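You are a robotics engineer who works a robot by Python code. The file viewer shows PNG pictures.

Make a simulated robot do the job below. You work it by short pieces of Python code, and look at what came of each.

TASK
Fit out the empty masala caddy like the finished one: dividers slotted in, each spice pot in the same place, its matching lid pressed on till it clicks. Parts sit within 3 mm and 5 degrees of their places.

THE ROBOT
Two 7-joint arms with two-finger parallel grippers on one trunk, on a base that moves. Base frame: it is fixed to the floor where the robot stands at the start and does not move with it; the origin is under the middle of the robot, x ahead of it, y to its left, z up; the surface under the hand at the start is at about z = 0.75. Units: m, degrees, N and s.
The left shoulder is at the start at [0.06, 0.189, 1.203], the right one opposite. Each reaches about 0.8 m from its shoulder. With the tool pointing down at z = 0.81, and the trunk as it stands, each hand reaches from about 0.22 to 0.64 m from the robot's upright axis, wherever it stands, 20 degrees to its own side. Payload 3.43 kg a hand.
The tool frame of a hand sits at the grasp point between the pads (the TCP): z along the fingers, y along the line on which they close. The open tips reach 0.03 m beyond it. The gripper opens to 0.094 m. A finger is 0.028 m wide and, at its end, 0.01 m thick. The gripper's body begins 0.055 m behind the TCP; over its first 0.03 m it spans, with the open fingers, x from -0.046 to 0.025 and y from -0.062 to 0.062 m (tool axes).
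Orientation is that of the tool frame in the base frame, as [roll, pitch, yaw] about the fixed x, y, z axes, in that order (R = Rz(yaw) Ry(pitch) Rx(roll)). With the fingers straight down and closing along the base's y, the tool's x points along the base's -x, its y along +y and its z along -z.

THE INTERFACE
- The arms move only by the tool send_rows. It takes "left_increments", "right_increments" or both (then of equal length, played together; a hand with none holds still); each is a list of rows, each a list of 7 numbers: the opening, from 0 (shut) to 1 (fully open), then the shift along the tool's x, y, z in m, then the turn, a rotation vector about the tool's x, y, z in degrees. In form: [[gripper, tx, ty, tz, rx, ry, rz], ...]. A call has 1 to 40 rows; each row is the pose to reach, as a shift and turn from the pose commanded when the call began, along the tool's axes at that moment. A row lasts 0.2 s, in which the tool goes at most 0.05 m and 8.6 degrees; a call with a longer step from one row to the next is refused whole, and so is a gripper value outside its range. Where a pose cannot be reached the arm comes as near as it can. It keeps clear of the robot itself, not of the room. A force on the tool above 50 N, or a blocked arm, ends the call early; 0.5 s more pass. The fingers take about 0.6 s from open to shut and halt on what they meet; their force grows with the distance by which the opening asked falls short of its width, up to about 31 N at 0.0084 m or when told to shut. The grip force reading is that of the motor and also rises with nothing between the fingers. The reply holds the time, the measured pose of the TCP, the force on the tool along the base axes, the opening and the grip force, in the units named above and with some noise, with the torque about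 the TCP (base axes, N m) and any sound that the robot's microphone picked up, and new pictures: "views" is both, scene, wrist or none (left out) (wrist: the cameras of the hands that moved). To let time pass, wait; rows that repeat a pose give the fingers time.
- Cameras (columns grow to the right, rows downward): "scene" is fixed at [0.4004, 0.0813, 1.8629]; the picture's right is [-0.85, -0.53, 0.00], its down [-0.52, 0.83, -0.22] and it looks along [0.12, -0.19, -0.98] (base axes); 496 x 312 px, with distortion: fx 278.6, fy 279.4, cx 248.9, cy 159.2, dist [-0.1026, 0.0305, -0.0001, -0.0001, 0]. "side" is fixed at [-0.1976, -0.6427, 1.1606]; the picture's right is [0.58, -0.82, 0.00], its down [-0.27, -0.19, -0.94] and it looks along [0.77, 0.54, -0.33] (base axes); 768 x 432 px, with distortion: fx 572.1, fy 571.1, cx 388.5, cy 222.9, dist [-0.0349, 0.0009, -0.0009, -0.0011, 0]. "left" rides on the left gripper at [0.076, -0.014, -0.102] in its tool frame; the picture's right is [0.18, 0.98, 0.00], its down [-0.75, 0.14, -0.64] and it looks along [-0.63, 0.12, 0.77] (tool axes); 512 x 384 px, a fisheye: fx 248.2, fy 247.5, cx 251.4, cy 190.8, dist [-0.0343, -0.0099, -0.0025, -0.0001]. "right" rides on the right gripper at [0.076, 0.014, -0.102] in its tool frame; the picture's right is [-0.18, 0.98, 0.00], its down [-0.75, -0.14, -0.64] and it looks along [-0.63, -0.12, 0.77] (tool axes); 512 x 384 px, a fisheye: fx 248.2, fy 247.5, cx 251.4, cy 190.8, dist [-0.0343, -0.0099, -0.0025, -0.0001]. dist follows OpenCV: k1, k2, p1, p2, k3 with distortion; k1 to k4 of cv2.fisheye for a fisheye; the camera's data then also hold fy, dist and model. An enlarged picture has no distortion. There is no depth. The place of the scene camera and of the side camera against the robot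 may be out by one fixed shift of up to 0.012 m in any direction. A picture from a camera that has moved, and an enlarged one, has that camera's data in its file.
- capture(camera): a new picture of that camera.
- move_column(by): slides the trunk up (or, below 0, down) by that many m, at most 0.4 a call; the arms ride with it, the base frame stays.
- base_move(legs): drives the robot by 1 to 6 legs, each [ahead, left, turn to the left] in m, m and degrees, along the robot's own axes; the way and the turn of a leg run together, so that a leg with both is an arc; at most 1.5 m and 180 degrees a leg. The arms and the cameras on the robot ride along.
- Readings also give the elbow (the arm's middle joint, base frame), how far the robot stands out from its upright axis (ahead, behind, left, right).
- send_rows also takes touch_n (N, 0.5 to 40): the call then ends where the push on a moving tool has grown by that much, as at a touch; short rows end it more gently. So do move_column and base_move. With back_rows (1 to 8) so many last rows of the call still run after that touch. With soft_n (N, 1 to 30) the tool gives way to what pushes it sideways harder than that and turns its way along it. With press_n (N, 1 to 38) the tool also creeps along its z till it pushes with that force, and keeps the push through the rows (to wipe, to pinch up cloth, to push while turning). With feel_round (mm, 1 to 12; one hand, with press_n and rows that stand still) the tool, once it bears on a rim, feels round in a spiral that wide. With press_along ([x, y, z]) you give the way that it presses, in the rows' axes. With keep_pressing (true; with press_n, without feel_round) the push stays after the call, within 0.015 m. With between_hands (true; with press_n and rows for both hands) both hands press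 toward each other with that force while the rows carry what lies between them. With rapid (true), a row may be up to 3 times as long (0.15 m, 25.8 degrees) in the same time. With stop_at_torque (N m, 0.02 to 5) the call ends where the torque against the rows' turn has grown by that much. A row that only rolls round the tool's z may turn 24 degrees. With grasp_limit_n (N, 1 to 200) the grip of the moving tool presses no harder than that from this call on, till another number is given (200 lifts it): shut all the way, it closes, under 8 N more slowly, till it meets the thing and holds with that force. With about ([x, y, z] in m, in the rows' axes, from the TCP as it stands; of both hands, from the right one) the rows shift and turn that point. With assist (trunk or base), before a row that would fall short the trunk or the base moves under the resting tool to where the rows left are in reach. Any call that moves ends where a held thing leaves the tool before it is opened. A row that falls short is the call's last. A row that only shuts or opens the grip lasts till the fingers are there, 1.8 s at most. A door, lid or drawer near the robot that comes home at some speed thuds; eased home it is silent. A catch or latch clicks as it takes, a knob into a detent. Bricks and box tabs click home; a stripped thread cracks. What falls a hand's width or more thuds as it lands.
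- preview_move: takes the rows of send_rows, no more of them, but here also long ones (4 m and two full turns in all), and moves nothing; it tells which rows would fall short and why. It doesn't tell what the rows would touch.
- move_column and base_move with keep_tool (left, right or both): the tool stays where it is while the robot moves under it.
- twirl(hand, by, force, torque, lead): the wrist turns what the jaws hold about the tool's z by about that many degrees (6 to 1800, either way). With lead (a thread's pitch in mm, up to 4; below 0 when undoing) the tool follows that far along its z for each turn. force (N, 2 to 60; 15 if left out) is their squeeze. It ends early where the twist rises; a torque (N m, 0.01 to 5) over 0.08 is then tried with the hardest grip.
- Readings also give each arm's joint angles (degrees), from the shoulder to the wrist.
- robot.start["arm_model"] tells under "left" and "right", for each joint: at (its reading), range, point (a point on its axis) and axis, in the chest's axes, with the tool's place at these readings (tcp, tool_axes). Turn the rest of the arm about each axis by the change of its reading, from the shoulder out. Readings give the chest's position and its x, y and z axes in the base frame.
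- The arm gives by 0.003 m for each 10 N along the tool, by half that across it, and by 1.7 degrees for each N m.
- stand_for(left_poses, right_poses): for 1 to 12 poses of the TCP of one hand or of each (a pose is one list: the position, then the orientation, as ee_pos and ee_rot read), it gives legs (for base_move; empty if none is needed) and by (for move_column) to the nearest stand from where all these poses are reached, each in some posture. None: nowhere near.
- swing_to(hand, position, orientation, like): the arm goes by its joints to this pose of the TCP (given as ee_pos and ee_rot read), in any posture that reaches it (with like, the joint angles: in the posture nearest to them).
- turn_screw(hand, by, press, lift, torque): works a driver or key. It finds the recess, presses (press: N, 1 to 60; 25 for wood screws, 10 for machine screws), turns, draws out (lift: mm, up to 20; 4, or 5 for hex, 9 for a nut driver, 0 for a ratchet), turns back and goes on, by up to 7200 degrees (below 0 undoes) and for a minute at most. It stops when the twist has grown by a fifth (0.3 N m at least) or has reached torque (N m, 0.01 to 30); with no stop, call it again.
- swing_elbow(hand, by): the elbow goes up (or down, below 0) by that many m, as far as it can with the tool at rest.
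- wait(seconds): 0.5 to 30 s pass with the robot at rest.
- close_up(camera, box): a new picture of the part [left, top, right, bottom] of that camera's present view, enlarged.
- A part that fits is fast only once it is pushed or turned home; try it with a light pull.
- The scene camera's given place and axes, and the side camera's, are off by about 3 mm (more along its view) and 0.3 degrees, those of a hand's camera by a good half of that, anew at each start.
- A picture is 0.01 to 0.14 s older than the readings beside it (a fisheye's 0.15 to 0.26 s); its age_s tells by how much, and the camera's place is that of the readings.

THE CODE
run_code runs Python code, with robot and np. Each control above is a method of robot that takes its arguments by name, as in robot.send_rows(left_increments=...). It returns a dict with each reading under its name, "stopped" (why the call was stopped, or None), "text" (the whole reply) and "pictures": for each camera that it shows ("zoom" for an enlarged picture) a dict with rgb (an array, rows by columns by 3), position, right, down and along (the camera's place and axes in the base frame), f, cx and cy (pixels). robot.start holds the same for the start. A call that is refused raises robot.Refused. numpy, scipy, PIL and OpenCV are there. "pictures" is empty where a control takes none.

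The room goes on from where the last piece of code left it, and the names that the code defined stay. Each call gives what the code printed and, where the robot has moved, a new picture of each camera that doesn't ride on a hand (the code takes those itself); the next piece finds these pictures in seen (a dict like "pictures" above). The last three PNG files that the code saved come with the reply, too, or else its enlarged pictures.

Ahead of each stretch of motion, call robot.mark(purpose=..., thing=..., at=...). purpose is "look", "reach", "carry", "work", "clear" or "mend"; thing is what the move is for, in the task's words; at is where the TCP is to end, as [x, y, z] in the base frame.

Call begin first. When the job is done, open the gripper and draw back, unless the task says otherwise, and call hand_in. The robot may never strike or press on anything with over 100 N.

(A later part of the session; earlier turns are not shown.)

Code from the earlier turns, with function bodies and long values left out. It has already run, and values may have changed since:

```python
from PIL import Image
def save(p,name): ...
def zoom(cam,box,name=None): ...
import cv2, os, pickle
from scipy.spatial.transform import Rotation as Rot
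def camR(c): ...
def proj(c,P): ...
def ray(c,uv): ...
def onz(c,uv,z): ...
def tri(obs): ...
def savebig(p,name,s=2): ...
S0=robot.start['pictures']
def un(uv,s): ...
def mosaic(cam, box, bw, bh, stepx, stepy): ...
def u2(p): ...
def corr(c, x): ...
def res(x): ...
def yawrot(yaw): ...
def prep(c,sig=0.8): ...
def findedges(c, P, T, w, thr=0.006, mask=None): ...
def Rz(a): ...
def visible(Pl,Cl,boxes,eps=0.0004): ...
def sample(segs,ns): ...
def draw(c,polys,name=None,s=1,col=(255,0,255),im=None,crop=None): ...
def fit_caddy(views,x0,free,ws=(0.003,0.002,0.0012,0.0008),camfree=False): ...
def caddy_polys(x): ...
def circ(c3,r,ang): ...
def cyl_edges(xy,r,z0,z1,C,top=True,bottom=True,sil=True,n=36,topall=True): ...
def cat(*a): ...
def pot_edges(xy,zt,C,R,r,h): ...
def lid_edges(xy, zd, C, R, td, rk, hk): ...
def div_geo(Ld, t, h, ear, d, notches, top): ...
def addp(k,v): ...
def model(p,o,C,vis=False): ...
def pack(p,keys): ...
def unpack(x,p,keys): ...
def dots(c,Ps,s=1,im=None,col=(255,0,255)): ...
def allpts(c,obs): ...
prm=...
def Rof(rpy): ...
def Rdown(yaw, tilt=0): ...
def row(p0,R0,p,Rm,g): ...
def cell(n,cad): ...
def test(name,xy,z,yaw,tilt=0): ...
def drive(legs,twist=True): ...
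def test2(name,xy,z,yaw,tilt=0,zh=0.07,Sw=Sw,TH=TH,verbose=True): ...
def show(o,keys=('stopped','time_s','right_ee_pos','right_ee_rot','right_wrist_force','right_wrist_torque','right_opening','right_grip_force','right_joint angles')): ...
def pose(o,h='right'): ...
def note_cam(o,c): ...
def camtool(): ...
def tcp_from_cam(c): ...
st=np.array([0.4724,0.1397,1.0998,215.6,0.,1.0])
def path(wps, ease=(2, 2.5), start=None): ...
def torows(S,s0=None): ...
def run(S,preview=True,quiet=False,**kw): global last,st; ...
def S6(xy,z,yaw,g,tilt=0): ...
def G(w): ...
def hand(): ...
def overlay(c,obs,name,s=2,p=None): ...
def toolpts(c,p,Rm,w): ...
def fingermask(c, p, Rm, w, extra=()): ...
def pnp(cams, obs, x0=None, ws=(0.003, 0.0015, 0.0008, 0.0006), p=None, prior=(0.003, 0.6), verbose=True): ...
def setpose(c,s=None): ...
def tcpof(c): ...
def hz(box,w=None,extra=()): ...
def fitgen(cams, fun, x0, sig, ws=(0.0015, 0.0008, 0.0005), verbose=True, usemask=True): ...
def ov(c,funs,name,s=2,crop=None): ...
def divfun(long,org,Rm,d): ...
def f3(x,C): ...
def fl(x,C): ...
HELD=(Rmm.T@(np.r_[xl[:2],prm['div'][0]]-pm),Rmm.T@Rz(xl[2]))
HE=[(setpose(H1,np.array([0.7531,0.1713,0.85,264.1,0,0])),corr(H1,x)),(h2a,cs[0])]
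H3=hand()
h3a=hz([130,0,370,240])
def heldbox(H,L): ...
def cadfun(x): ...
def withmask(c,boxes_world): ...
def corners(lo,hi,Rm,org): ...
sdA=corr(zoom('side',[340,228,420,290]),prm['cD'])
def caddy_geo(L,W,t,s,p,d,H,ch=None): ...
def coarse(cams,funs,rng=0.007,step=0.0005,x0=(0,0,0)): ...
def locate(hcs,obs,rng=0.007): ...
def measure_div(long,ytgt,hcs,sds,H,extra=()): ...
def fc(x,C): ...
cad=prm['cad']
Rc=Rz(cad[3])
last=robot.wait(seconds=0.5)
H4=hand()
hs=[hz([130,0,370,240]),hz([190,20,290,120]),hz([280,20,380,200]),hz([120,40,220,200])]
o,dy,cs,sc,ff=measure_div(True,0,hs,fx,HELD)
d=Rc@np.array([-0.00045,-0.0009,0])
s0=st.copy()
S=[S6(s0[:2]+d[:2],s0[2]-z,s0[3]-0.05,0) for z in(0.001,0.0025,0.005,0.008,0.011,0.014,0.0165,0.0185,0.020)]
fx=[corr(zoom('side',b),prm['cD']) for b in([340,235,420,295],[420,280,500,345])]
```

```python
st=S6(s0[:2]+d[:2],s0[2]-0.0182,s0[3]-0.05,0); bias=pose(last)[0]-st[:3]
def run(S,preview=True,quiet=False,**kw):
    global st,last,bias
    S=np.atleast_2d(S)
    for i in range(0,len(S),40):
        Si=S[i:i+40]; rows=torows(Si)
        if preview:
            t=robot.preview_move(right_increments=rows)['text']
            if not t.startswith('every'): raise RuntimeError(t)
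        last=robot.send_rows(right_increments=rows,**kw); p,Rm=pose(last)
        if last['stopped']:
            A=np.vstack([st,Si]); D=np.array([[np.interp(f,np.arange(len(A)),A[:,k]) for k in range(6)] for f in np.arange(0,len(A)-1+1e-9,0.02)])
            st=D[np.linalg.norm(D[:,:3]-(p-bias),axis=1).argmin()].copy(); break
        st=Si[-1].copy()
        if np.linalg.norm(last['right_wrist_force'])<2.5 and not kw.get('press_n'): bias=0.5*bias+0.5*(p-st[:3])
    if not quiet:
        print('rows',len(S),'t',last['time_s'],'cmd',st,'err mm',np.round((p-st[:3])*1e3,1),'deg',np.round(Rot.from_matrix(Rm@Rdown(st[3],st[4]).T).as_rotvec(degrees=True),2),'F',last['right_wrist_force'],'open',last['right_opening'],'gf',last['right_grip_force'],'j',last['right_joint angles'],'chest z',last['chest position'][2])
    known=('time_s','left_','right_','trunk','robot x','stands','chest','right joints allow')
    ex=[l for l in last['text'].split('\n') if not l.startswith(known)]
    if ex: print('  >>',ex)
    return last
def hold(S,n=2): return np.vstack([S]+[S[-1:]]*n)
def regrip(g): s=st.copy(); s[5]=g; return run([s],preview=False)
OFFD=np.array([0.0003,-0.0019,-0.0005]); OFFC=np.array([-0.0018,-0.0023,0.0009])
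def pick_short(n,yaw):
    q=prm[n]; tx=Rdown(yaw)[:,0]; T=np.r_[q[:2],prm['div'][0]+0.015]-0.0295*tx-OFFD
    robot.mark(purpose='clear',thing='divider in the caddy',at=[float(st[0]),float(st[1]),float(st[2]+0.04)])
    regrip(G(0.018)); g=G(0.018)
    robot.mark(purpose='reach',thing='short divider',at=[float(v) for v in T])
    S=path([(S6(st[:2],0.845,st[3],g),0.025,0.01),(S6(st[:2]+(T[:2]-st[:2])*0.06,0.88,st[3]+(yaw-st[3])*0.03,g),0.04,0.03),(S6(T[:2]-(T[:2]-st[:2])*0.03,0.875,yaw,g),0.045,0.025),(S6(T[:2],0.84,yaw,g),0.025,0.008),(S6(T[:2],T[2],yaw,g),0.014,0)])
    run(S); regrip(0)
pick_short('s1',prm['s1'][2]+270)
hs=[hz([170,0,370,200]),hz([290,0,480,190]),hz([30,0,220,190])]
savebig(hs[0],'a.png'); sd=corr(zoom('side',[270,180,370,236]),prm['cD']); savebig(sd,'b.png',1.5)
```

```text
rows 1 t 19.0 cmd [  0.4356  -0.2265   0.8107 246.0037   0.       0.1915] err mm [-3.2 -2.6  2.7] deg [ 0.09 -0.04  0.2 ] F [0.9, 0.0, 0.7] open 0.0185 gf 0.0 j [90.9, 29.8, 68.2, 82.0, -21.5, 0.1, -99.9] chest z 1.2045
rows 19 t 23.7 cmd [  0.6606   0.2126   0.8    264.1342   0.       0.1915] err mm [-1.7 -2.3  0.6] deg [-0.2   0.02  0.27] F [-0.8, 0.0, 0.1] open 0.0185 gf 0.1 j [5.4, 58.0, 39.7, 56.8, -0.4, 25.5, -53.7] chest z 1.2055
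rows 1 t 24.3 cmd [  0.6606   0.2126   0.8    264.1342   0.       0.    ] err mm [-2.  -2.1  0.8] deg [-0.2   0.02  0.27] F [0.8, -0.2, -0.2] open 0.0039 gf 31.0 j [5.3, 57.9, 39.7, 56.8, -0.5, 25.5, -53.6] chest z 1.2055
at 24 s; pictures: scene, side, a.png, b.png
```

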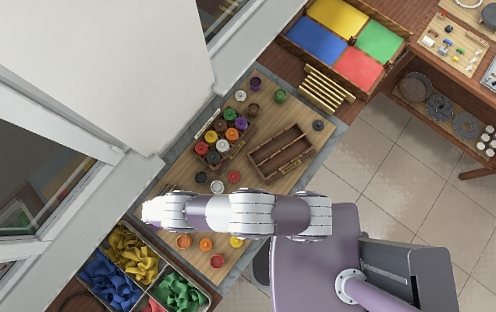

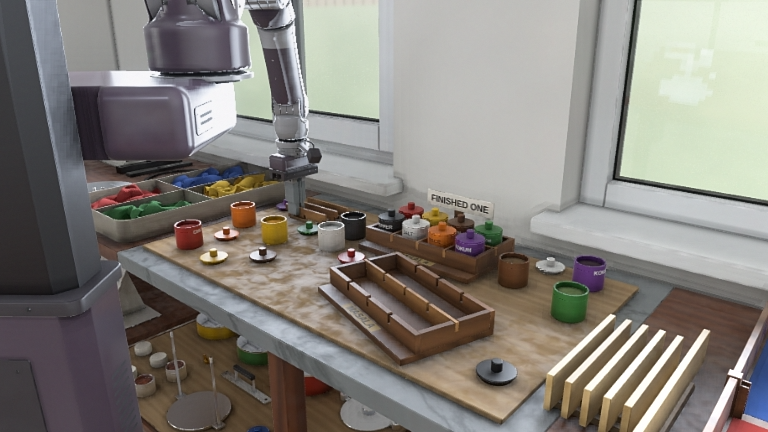

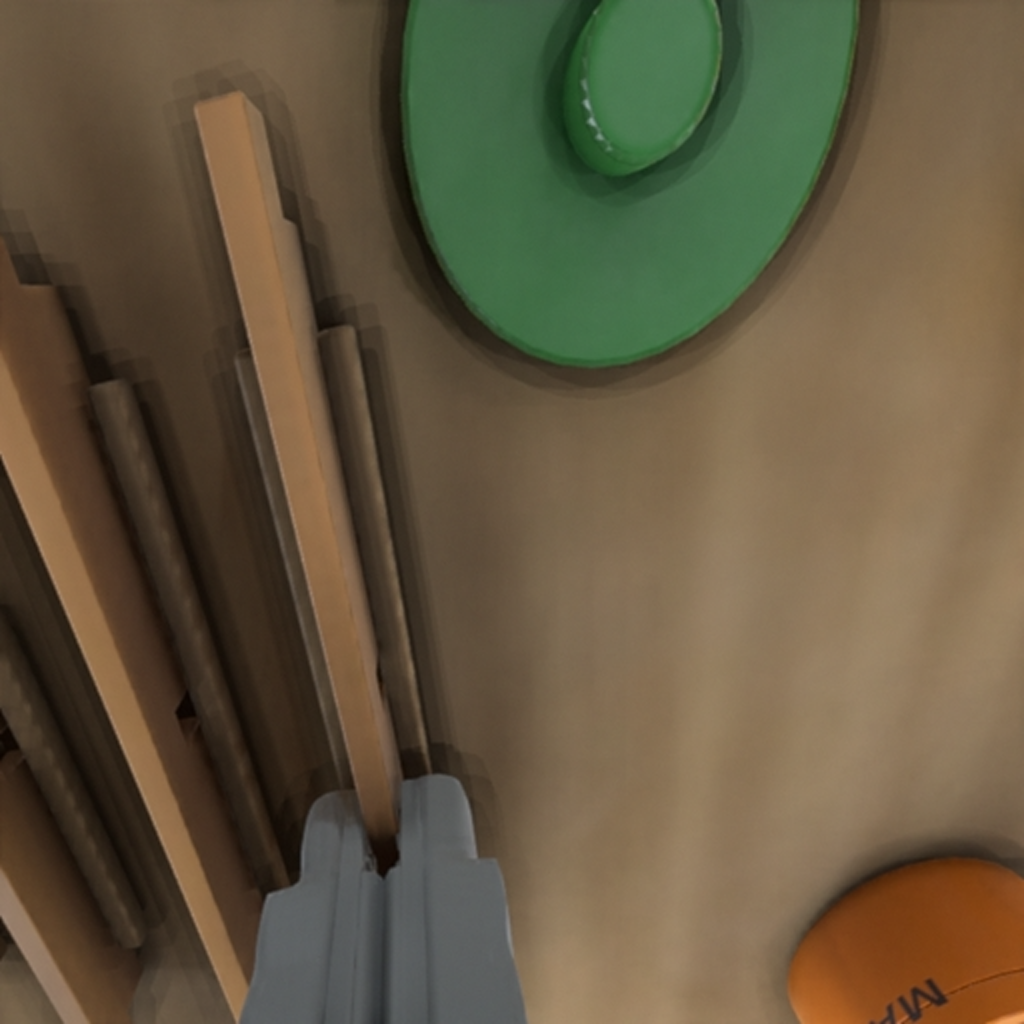

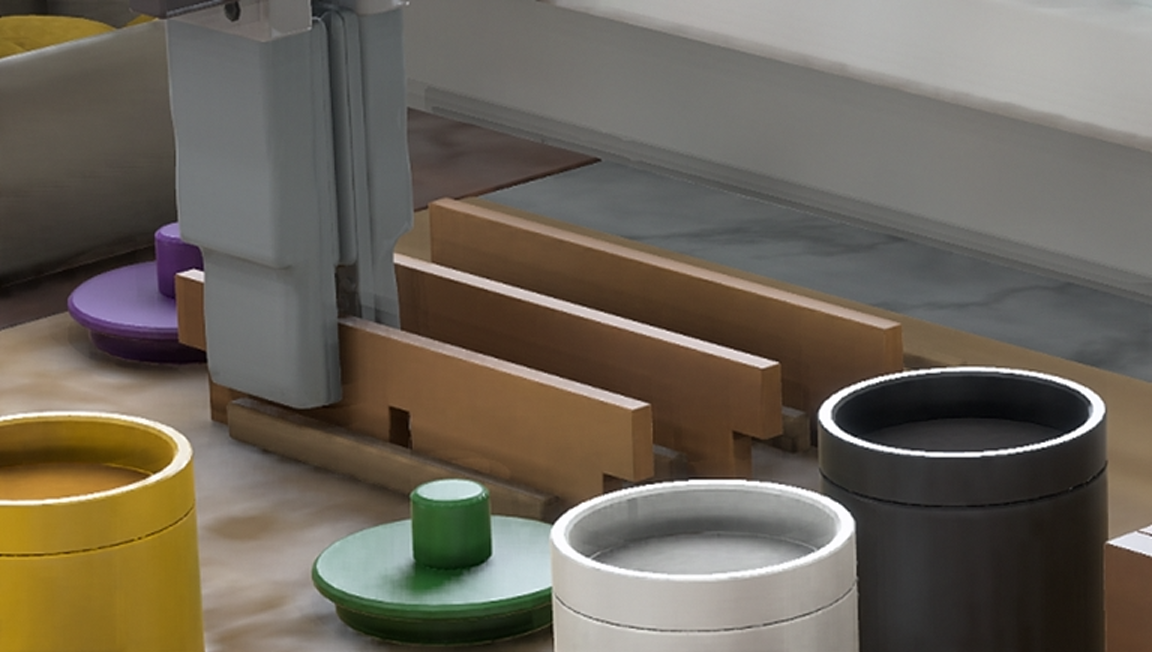

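```python
def held_short(n,hs,obs):
    x=locate(hs,obs,0.005); cs=[corr(c,x) for c in hs]
    f=lambda x,C:divfun(False,np.r_[x[:2],prm['div'][0]],Rz(x[2]),prm['div'])(C)
    xl=fitgen(cs,f,prm[n],[.002,.002,1]); pm,Rmm=tcpof(cs[0]); HE.append((hs[0],cs[0]))
    H=(Rmm.T@(np.r_[xl[:2],prm['div'][0]]-pm),Rmm.T@Rz(xl[2])); print('moved',xl-prm[n],'model-cmd',pm-st[:3],'held',H[0],H[1][:,1]); return H,x
HELD,x=held_short('s1',hs,['s2','s3','k_green','p_orange','k_purple'])
def carry_short(k):
    yaw=cad[3]+180; tgt=cad[:3]+Rc@[0,k*0.05905,0]-Rdown(yaw)@HELD[0]-OFFC
    robot.mark(purpose='carry',thing='short divider',at=[float(v) for v in tgt])
    dv=tgt[:2]-st[:2]
    S=path([(S6(st[:2],0.825,st[3],0),0.018,0.008),(S6(st[:2]+dv*0.015,0.885,st[3],0),0.035,0.03),(S6(tgt[:2]-dv*0.02,0.878,yaw,0),0.045,0.025),(S6(tgt[:2],tgt[2]+0.032,yaw,0),0.014,0)])
    run(hold(S,3))
def look_short(k):
    hs=[hz([110,0,390,260]),hz([170,0,290,130]),hz([270,0,400,160]),hz([90,20,220,180])]
    c=cad[:3]+Rc@[0,k*0.05905,0]; u=proj(S0['side'],[c+Rc@[-0.04,0,0.01],c+Rc@[0.04,0,0.01]])
    fx=[corr(zoom('side',[int(q[0]-55),int(q[1]-36),int(q[0]+55),int(q[1]+36)]),prm['cD']) for q in u]+[corr(zoom('scene',[235,128,322,187]),prm['cS'])]
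    o,dy,cs,sc,ff=measure_div(False,k*0.05905,hs,fx,HELD); HE.append((hs[0],cs[0]))
    ov(cs[0],[ff,cadfun(cad)],'a.png'); ov(sc[0],[ff],'b.png',1.5); ov(sc[2],[ff],'c.png',2)
    return o,dy,cs
carry_short(1); o,dy,cs=look_short(1)
```

```text
pnp n 241 med 0.128 shift [-0.43 -2.58 -0.1 ] turn [-0.08 -0.07  0.1 ]
fit n 61 med 0.062
moved [-0.0006 -0.0003  0.0071] model-cmd [-0.0004 -0.0027 -0.0002] held [ 0.0289 -0.      0.0154] [-1.     -0.0015 -0.0013]
rows 24 t 29.8 cmd [  0.4869  -0.1817   0.8431 156.0937   0.       0.    ] err mm [-3.1 -1.4  0.5] deg [0.04 0.09 0.11] F [-0.1, -0.4, -0.4] open 0.0039 gf 30.4 j [76.1, 19.7, 71.4, 84.5, -0.6, 4.5, -16.0] chest z 1.2043
pnp n 406 med 0.118 shift [-2.19 -0.95  0.84] turn [-0.19  0.07  0.03]
tcp model-cmd mm [-2.29 -1.26  0.91] [-0.19  0.07  0.03]
as gripped offset in caddy mm [-0.87  0.69 32.01] yaw -0.06 slope 0.09 up [-0.09  0.12]
fit n 92 med 0.101
hand offset in caddy mm [-0.93  0.67 31.9 ] yaw -0.18 slope 0.41 up [-0.41  0.17]
fit n 133 med 0.113
fixed offset in caddy mm [-1.37  1.57 31.63] yaw -0.13 slope 0.03 up [-0.03  0.3 ]
fit n 208 med 0.115
both offset in caddy mm [-1.66  0.86 31.94] yaw -0.03 slope -0.01 up [0.01 0.07]
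at 30 s; pictures: scene, side, a.png, b.png, c.png
```

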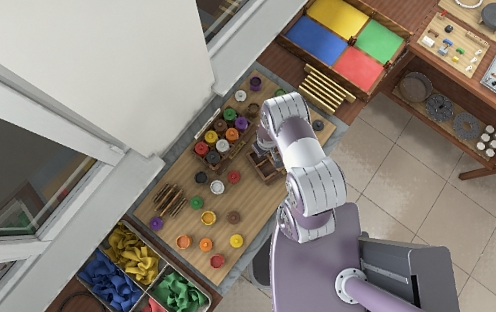

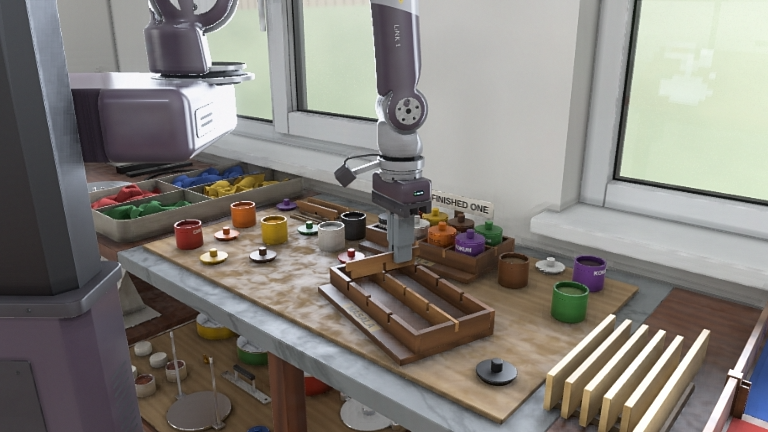

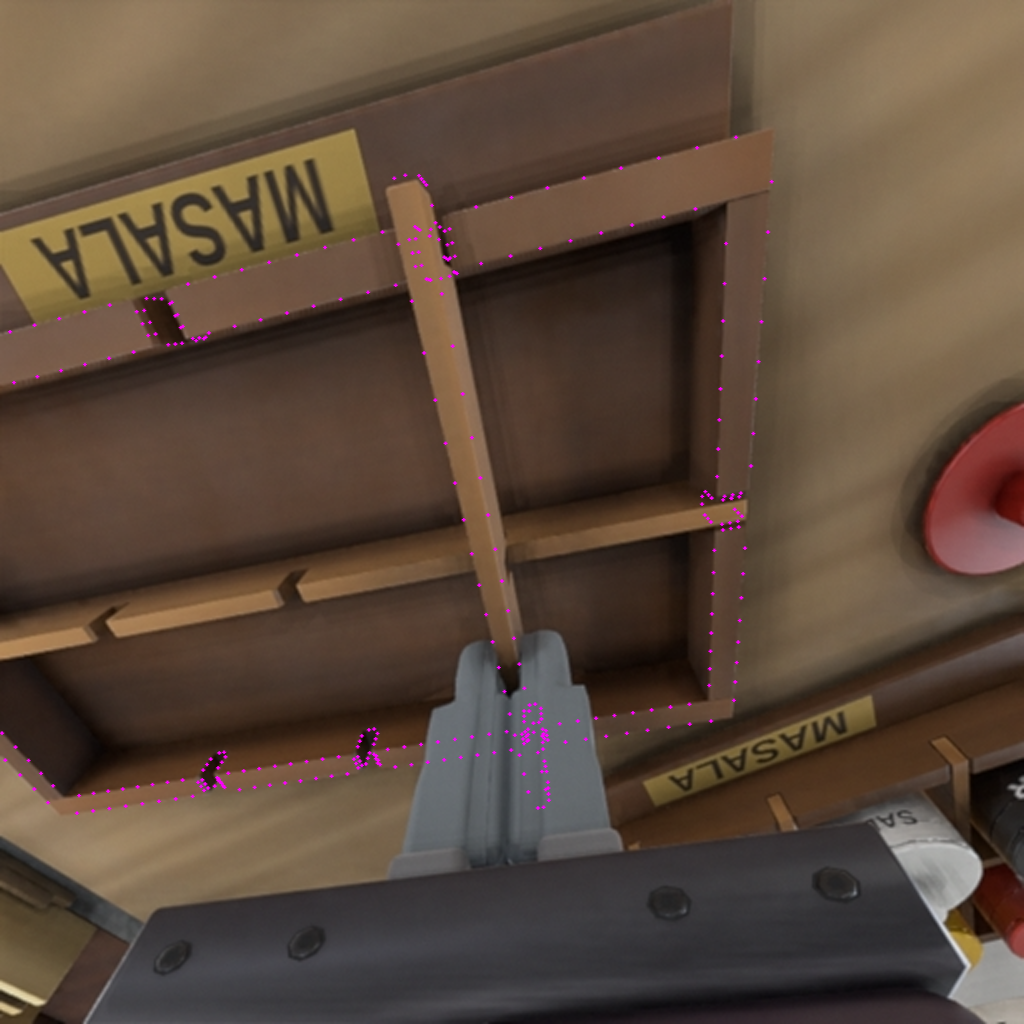

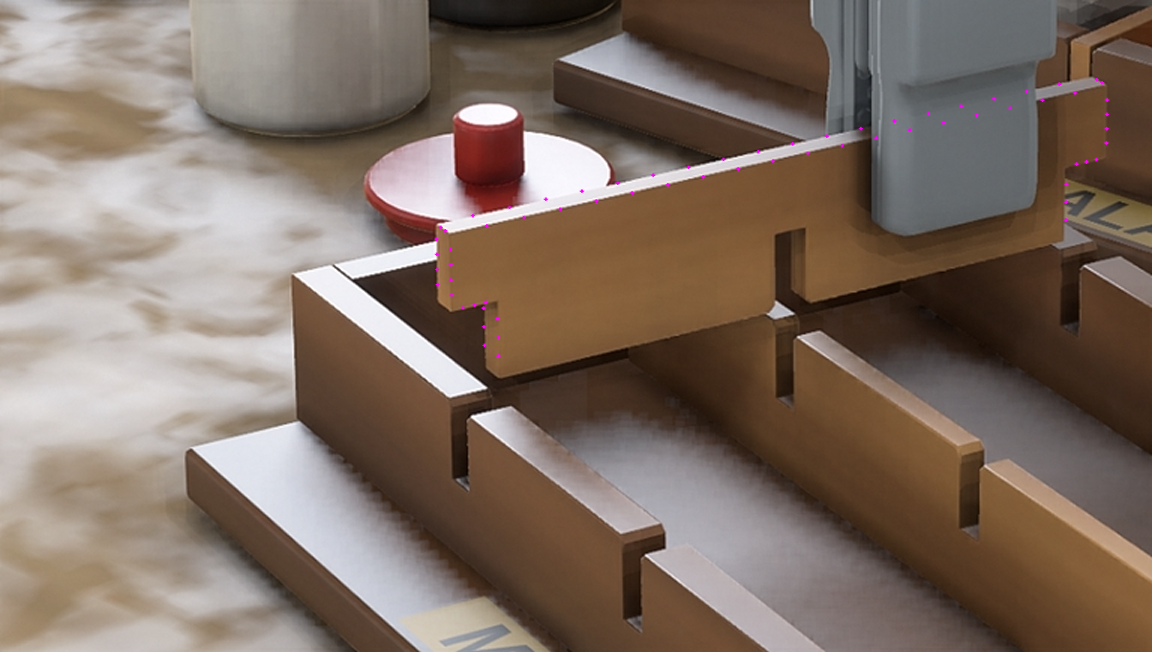

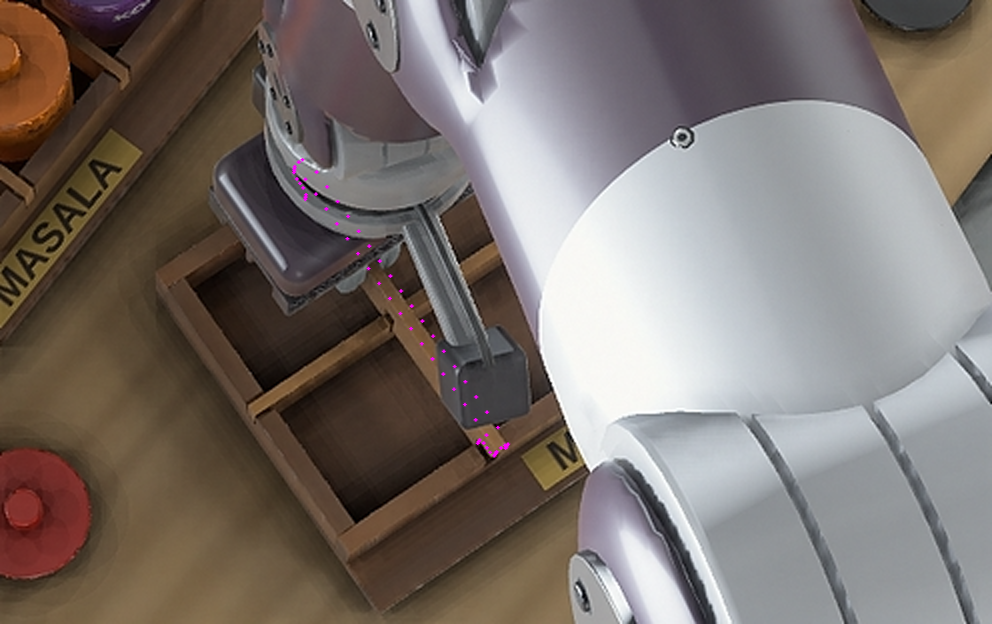

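```python
def stage1(dx,dy_,dyaw,ztop,to=0.0175):
    robot.mark(purpose='work',thing='short divider',at=[float(st[0]),float(st[1]),float(st[2]-ztop)])
    d=Rc@np.array([-dx,-dy_,0]); s0=st.copy(); D=ztop-to
    S=[S6(s0[:2]+d[:2]*f,s0[2]-z*D,s0[3]-dyaw*f,0) for f,z in((0.6,0.06),(1,0.22),(1,0.45),(1,0.7),(1,0.9),(1,1),(1,1),(1,1))]
    run(S,touch_n=4)
stage1(-0.0013,0.0007,-0.08,0.0319)
o,dy,cs=look_short(1)
```

```text
rows 8 t 31.6 cmd [  0.4879  -0.1829   0.8287 156.1737   0.       0.    ] err mm [-3.2 -2.2  2. ] deg [0.04 0.09 0.03] F [0.3, -0.6, -0.5] open 0.0039 gf 31.1 j [76.3, 22.9, 71.5, 81.9, -0.7, 3.8, -16.1] chest z 1.2043
pnp n 344 med 0.108 shift [-2.14 -1.31  1.23] turn [-0.17  0.05 -0.04]
tcp model-cmd mm [-2.26 -1.67  1.31] [-0.17  0.05 -0.04]
as gripped offset in caddy mm [ 0.63 -0.38 18.  ] yaw -0.05 slope 0.10 up [-0.1  0.1]
fit n 93 med 0.062
hand offset in caddy mm [ 0.64 -0.13 18.27] yaw -0.02 slope 0.42 up [-0.42  0.23]
fit n 132 med 0.096
fixed offset in caddy mm [ 0.64 -0.1  18.31] yaw -0.06 slope 0.03 up [-0.03  0.29]
fit n 225 med 0.084
both offset in caddy mm [ 0.66 -0.1  18.32] yaw -0.04 slope 0.04 up [-0.04  0.35]
at 32 s; pictures: scene, side, a.png, b.png, c.png
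```

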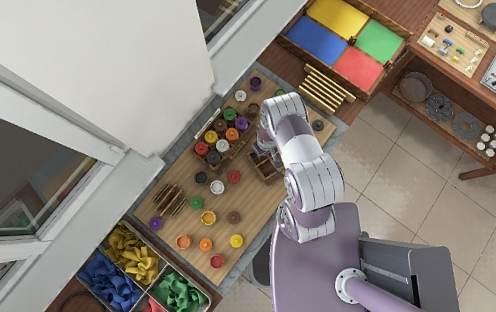

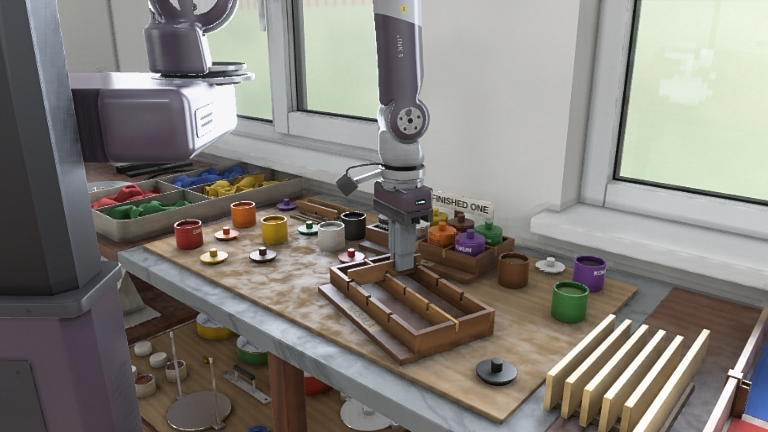

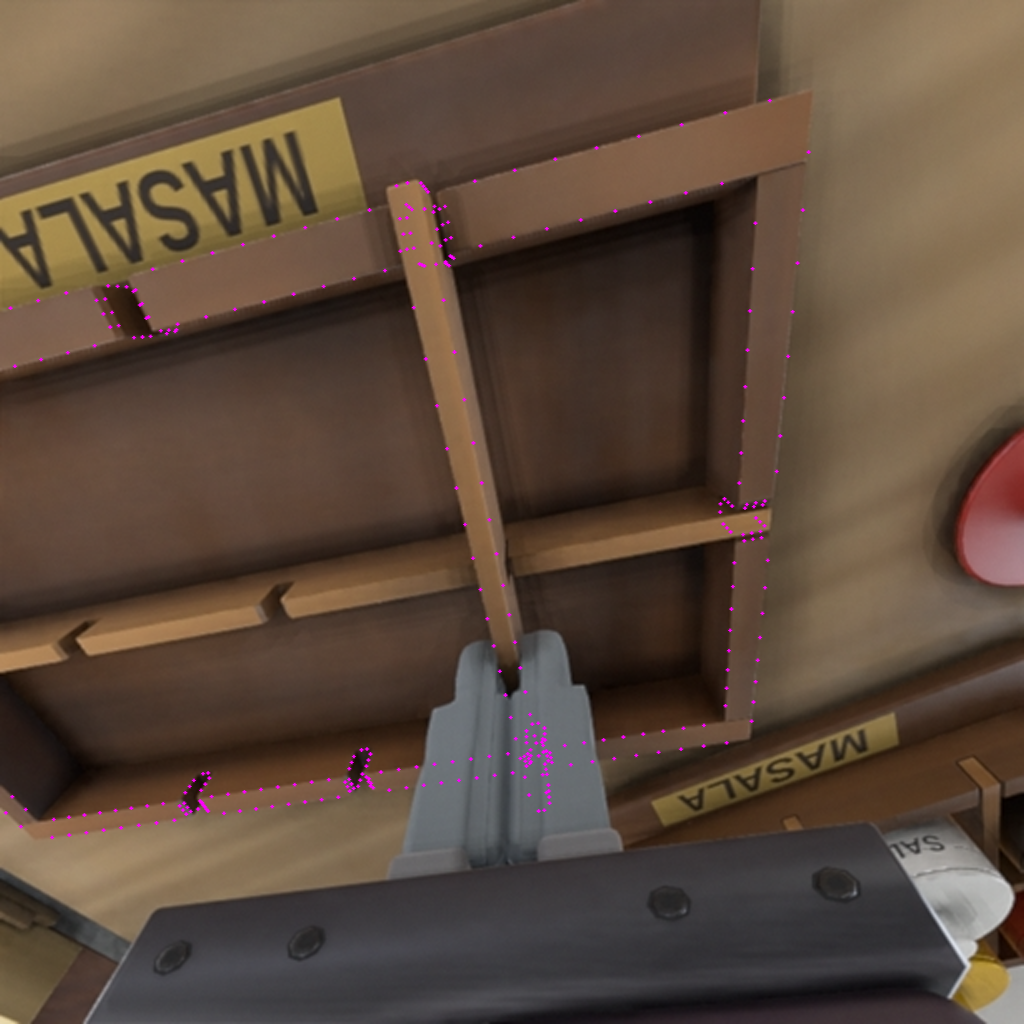

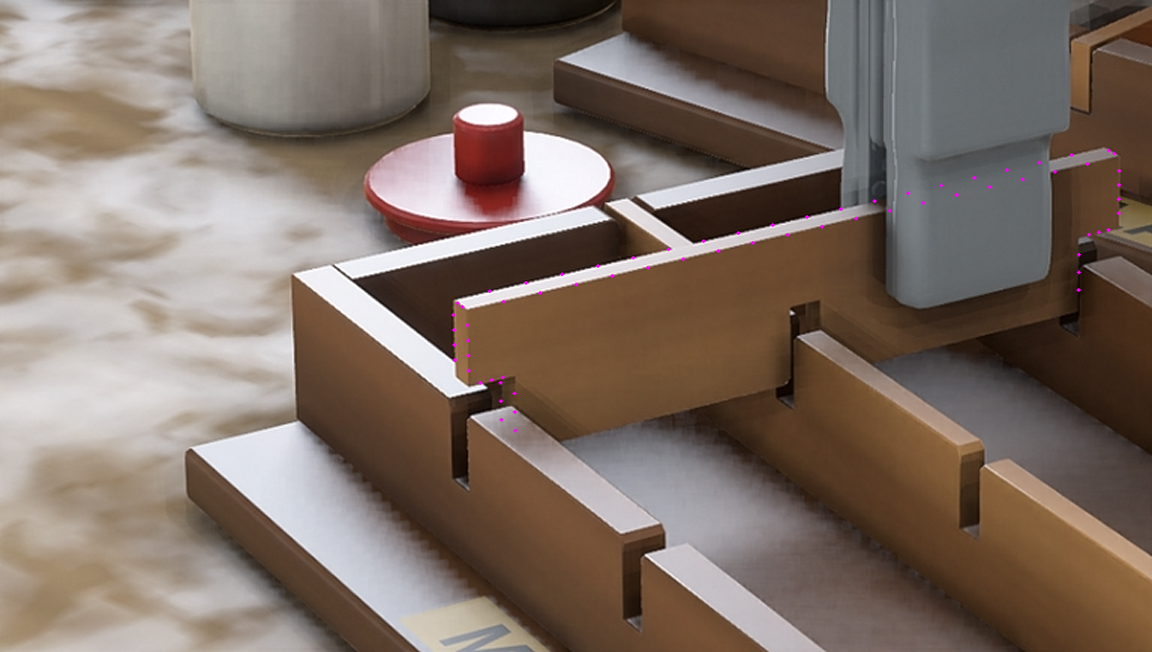

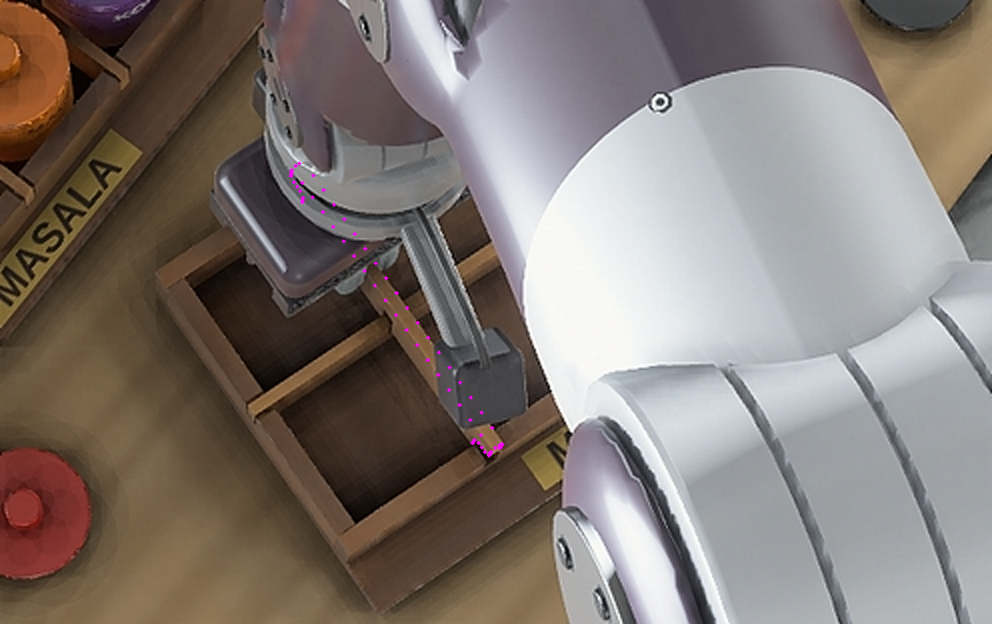

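```python
def stage2(dx,dy_,dyaw,ztop):
    d=Rc@np.array([-dx,-dy_,0]); s0=st.copy()
    zs=np.array([0.0175-0.001,0.0150,0.0128,0.010,0.007,0.004,0.0015,-0.0005,-0.002])
    run([S6(s0[:2]+d[:2],s0[2]-ztop+min(z,ztop-0.0008),s0[3]-dyaw,0) for z in zs],touch_n=4); print('went down',s0[2]-st[2],'of',ztop)
    savebig(zoom('side',[325,245,500,345]),'a.png',1.5)
stage2(0.00062,-0.0001,-0.03,0.0183)
```

```text
rows 9 t 33.1 cmd [  0.4873  -0.1825   0.8251 156.2037   0.       0.    ] err mm [-2.4 -2.7  1.4] deg [ 0.08  0.18 -0.  ] F [-0.1, -0.4, -0.8] open 0.0039 gf 30.7 j [76.3, 23.9, 71.6, 81.1, -0.8, 3.4, -16.0] chest z 1.2042
  >> ["stopped in row 5 (right hand): the force on the tool changed by as much as was asked; the commanded pose now lies on the row's line, as far along as the tool got"]
went down 0.0036079999999999446 of 0.0183
at 33 s; pictures: scene, side, a.png
```

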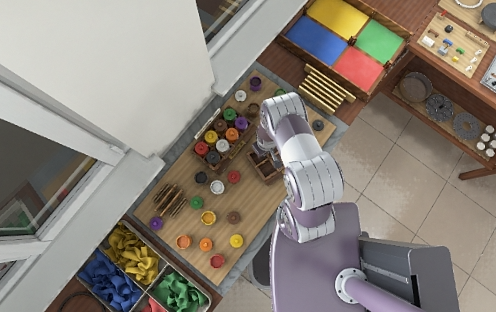

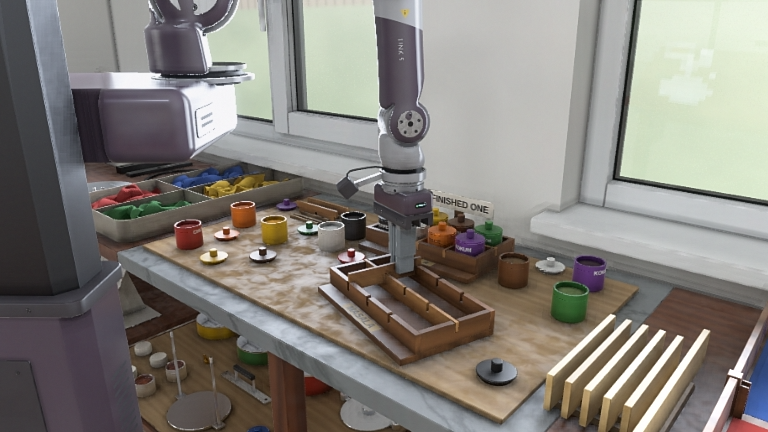

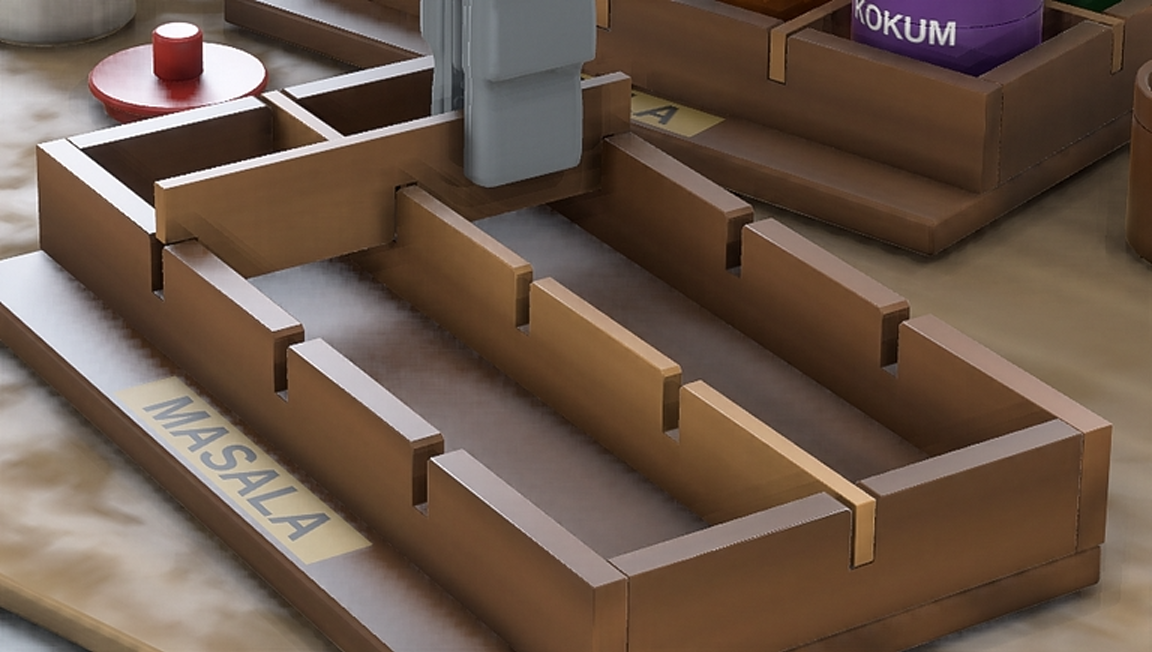

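```python
o,dy,cs=look_short(1)
c=cad[:3]+Rc@[0,0.05905,0]
ims=[]
for v in(-0.058,0,0.058):
    q=proj(S0['side'],[c+Rc@[v,0,-0.006]])[0]; z=corr(zoom('side',[int(q[0]-64),int(q[1]-36),int(q[0]+64),int(q[1]+36)]),prm['cD']); u=proj(z,[c+Rc@[v,0,-0.006]])[0].astype(int)
    ims.append(cv2.resize(z['rgb'][u[1]-90:u[1]+70,u[0]-60:u[0]+60],None,fx=4,fy=4,interpolation=cv2.INTER_CUBIC))
Image.fromarray(np.hstack(ims)).save('b.png'); savebig(hz([180,20,280,120]),'c.png')
```

```text
pnp n 326 med 0.103 shift [-1.36 -1.78  0.25] turn [-0.16  0.11 -0.09]
tcp model-cmd mm [-1.63 -2.17  0.25] [-0.16  0.11 -0.09]
as gripped offset in caddy mm [ 0.77 -0.47 13.36] yaw -0.07 slope 0.04 up [-0.04  0.11]
fit n 93 med 0.047
hand offset in caddy mm [ 0.78 -0.2  13.7 ] yaw 0.01 slope 0.35 up [-0.35  0.25]
fit n 130 med 0.089
fixed offset in caddy mm [ 0.91 -0.29 13.72] yaw -0.05 slope 0.06 up [-0.06  0.36]
fit n 223 med 0.077
both offset in caddy mm [ 0.9  -0.24 13.71] yaw -0.07 slope 0.08 up [-0.08  0.43]
at 33 s; pictures: a.png, b.png, c.png
```

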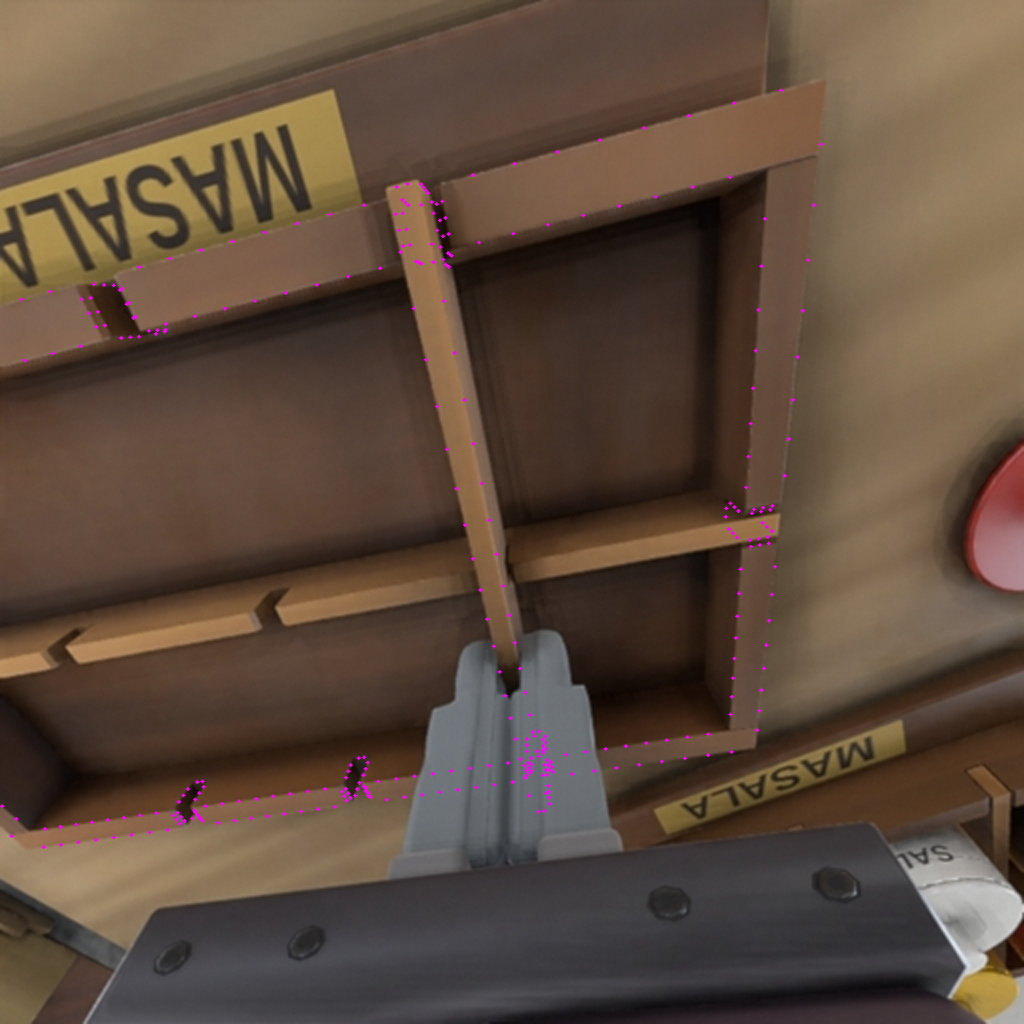

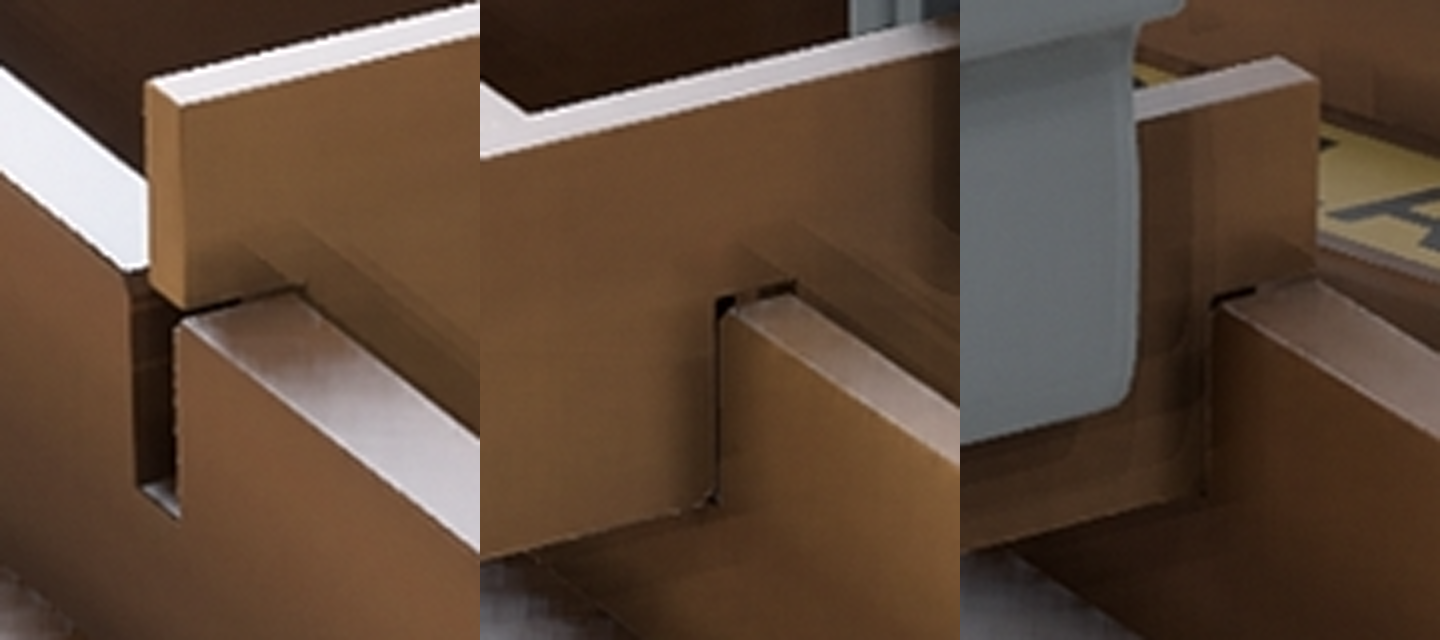

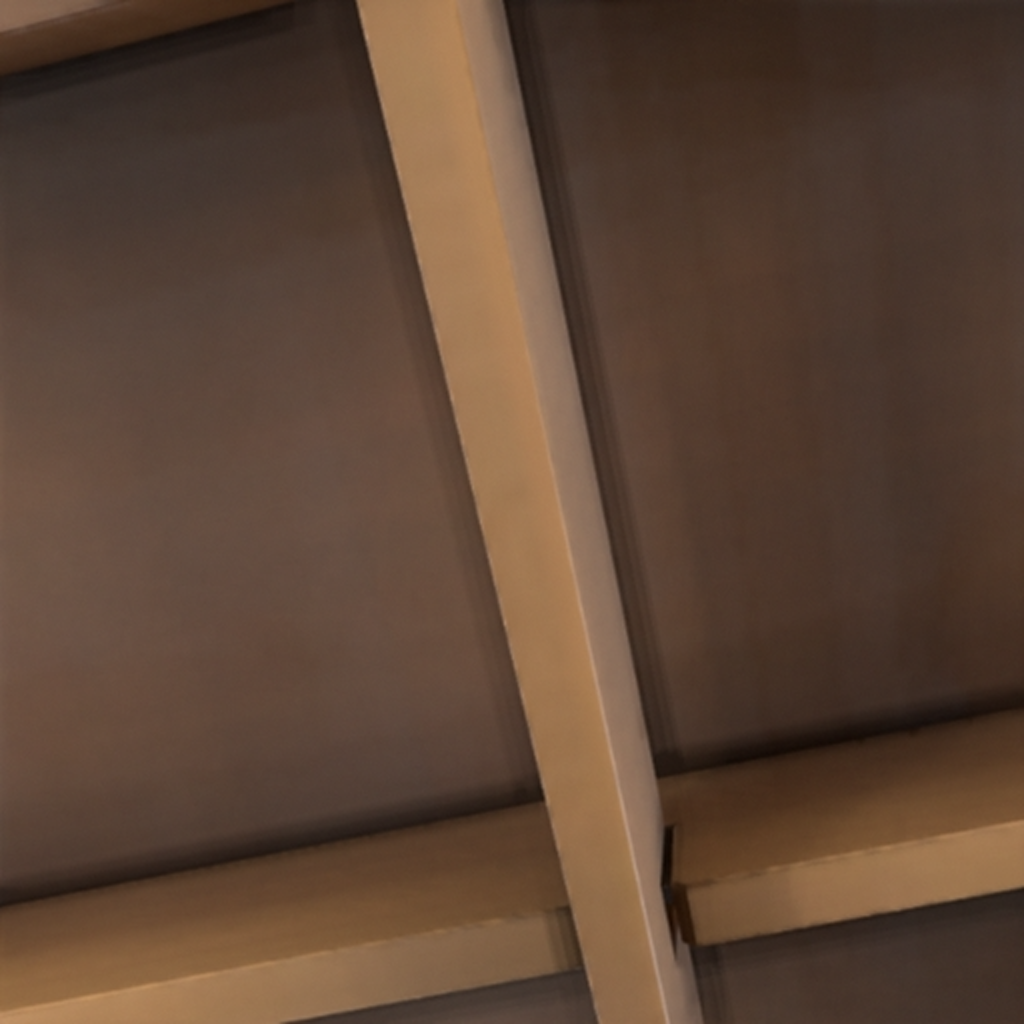

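```python
def press(S,**kw):
    global st
    run(S,**kw); p,_=pose(last); st[2]=(p-bias)[2]-np.array(last['right_wrist_force'])[2]*0.0003
    return last
s0=st.copy(); z0=pose(last)[0][2]
press([S6(s0[:2]+(Rc@[-x,0.0001,0])[:2],s0[2],s0[3],0) for x in(0.0004,0.0008,0.0011,0.0012,0.0012,0.0012,0.0012,0.0012,0.0012)],press_n=4)
print('down',z0-pose(last)[0][2]); savebig(zoom('side',[325,245,500,345]),'a.png',1.5)
```

```text
rows 9 t 35.2 cmd [  0.4863  -0.182    0.8251 156.2037   0.       0.    ] err mm [-2.2 -2.9 -9. ] deg [ 0.08  0.18 -0.  ] F [0.0, -0.1, -0.5] open 0.0039 gf 30.8 j [76.4, 26.1, 71.9, 79.5, -0.8, 2.5, -16.2] chest z 1.2043
down 0.010399999999999965
at 35 s; pictures: scene, side, a.png
```

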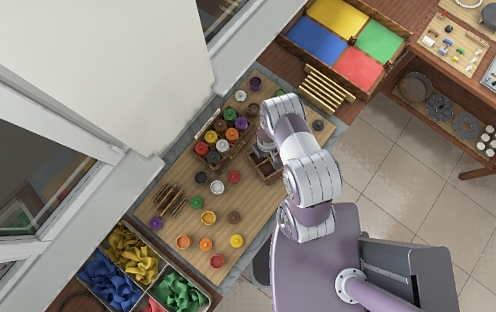

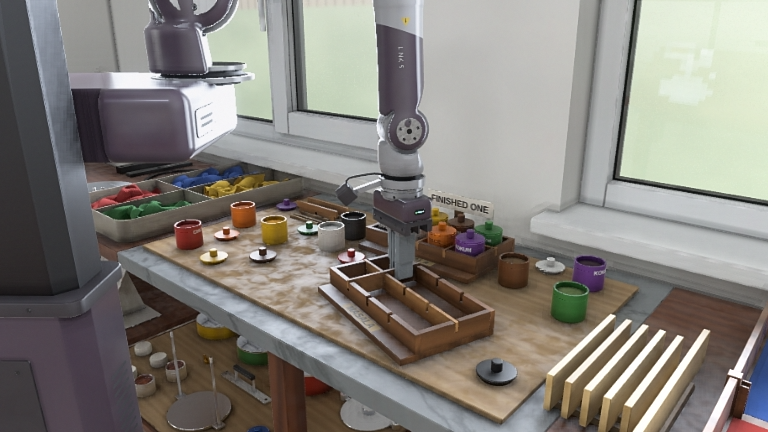

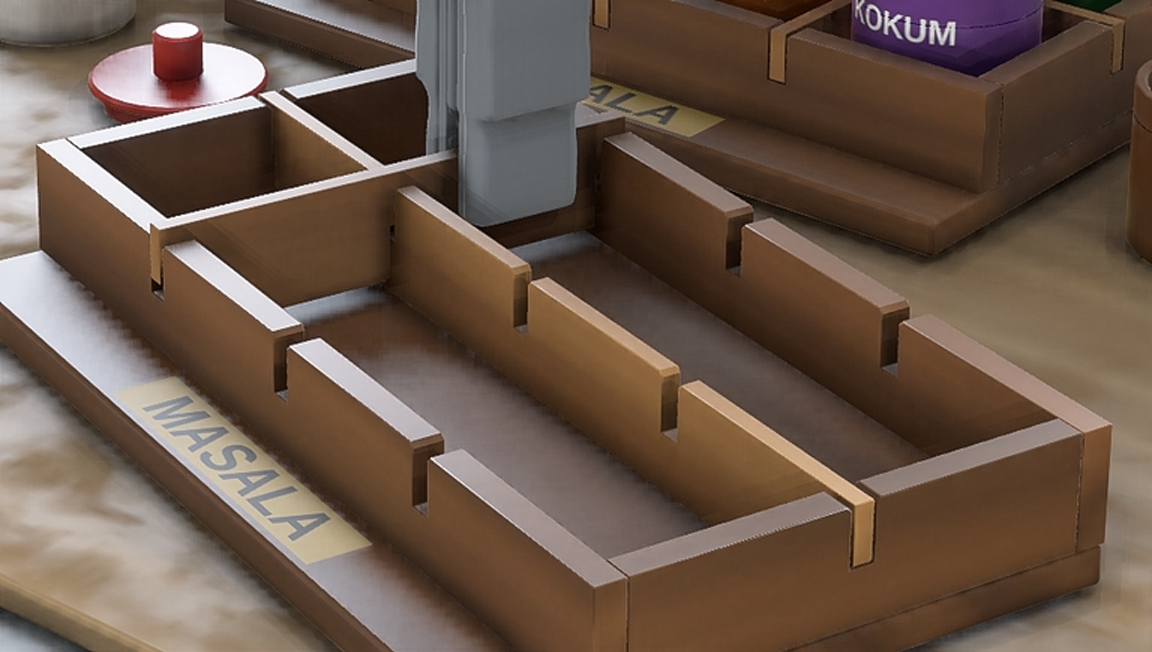

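```python
s0=st.copy(); z0=pose(last)[0][2]
run([S6(s0[:2],s0[2]-z,s0[3],0) for z in(0.0015,0.003,0.0045,0.006)],touch_n=4); print('down',z0-pose(last)[0][2])
savebig(zoom('side',[325,245,453,317]),'a.png',1.5)
```

```text
rows 4 t 36.7 cmd [  0.4863  -0.182    0.8103 156.2037   0.       0.    ] err mm [-2.6 -3.3  1.4] deg [ 0.04  0.09 -0.  ] F [1.9, 1.3, 1.1] open 0.0039 gf 30.7 j [76.5, 25.5, 74.4, 77.0, -0.5, 3.2, -16.5] chest z 1.2043
  >> ["stopped in row 4 (right hand): the force on the tool changed by as much as was asked; the commanded pose now lies on the row's line, as far along as the tool got"]
down 0.0044000000000000705
at 37 s; pictures: scene, side, a.png
```

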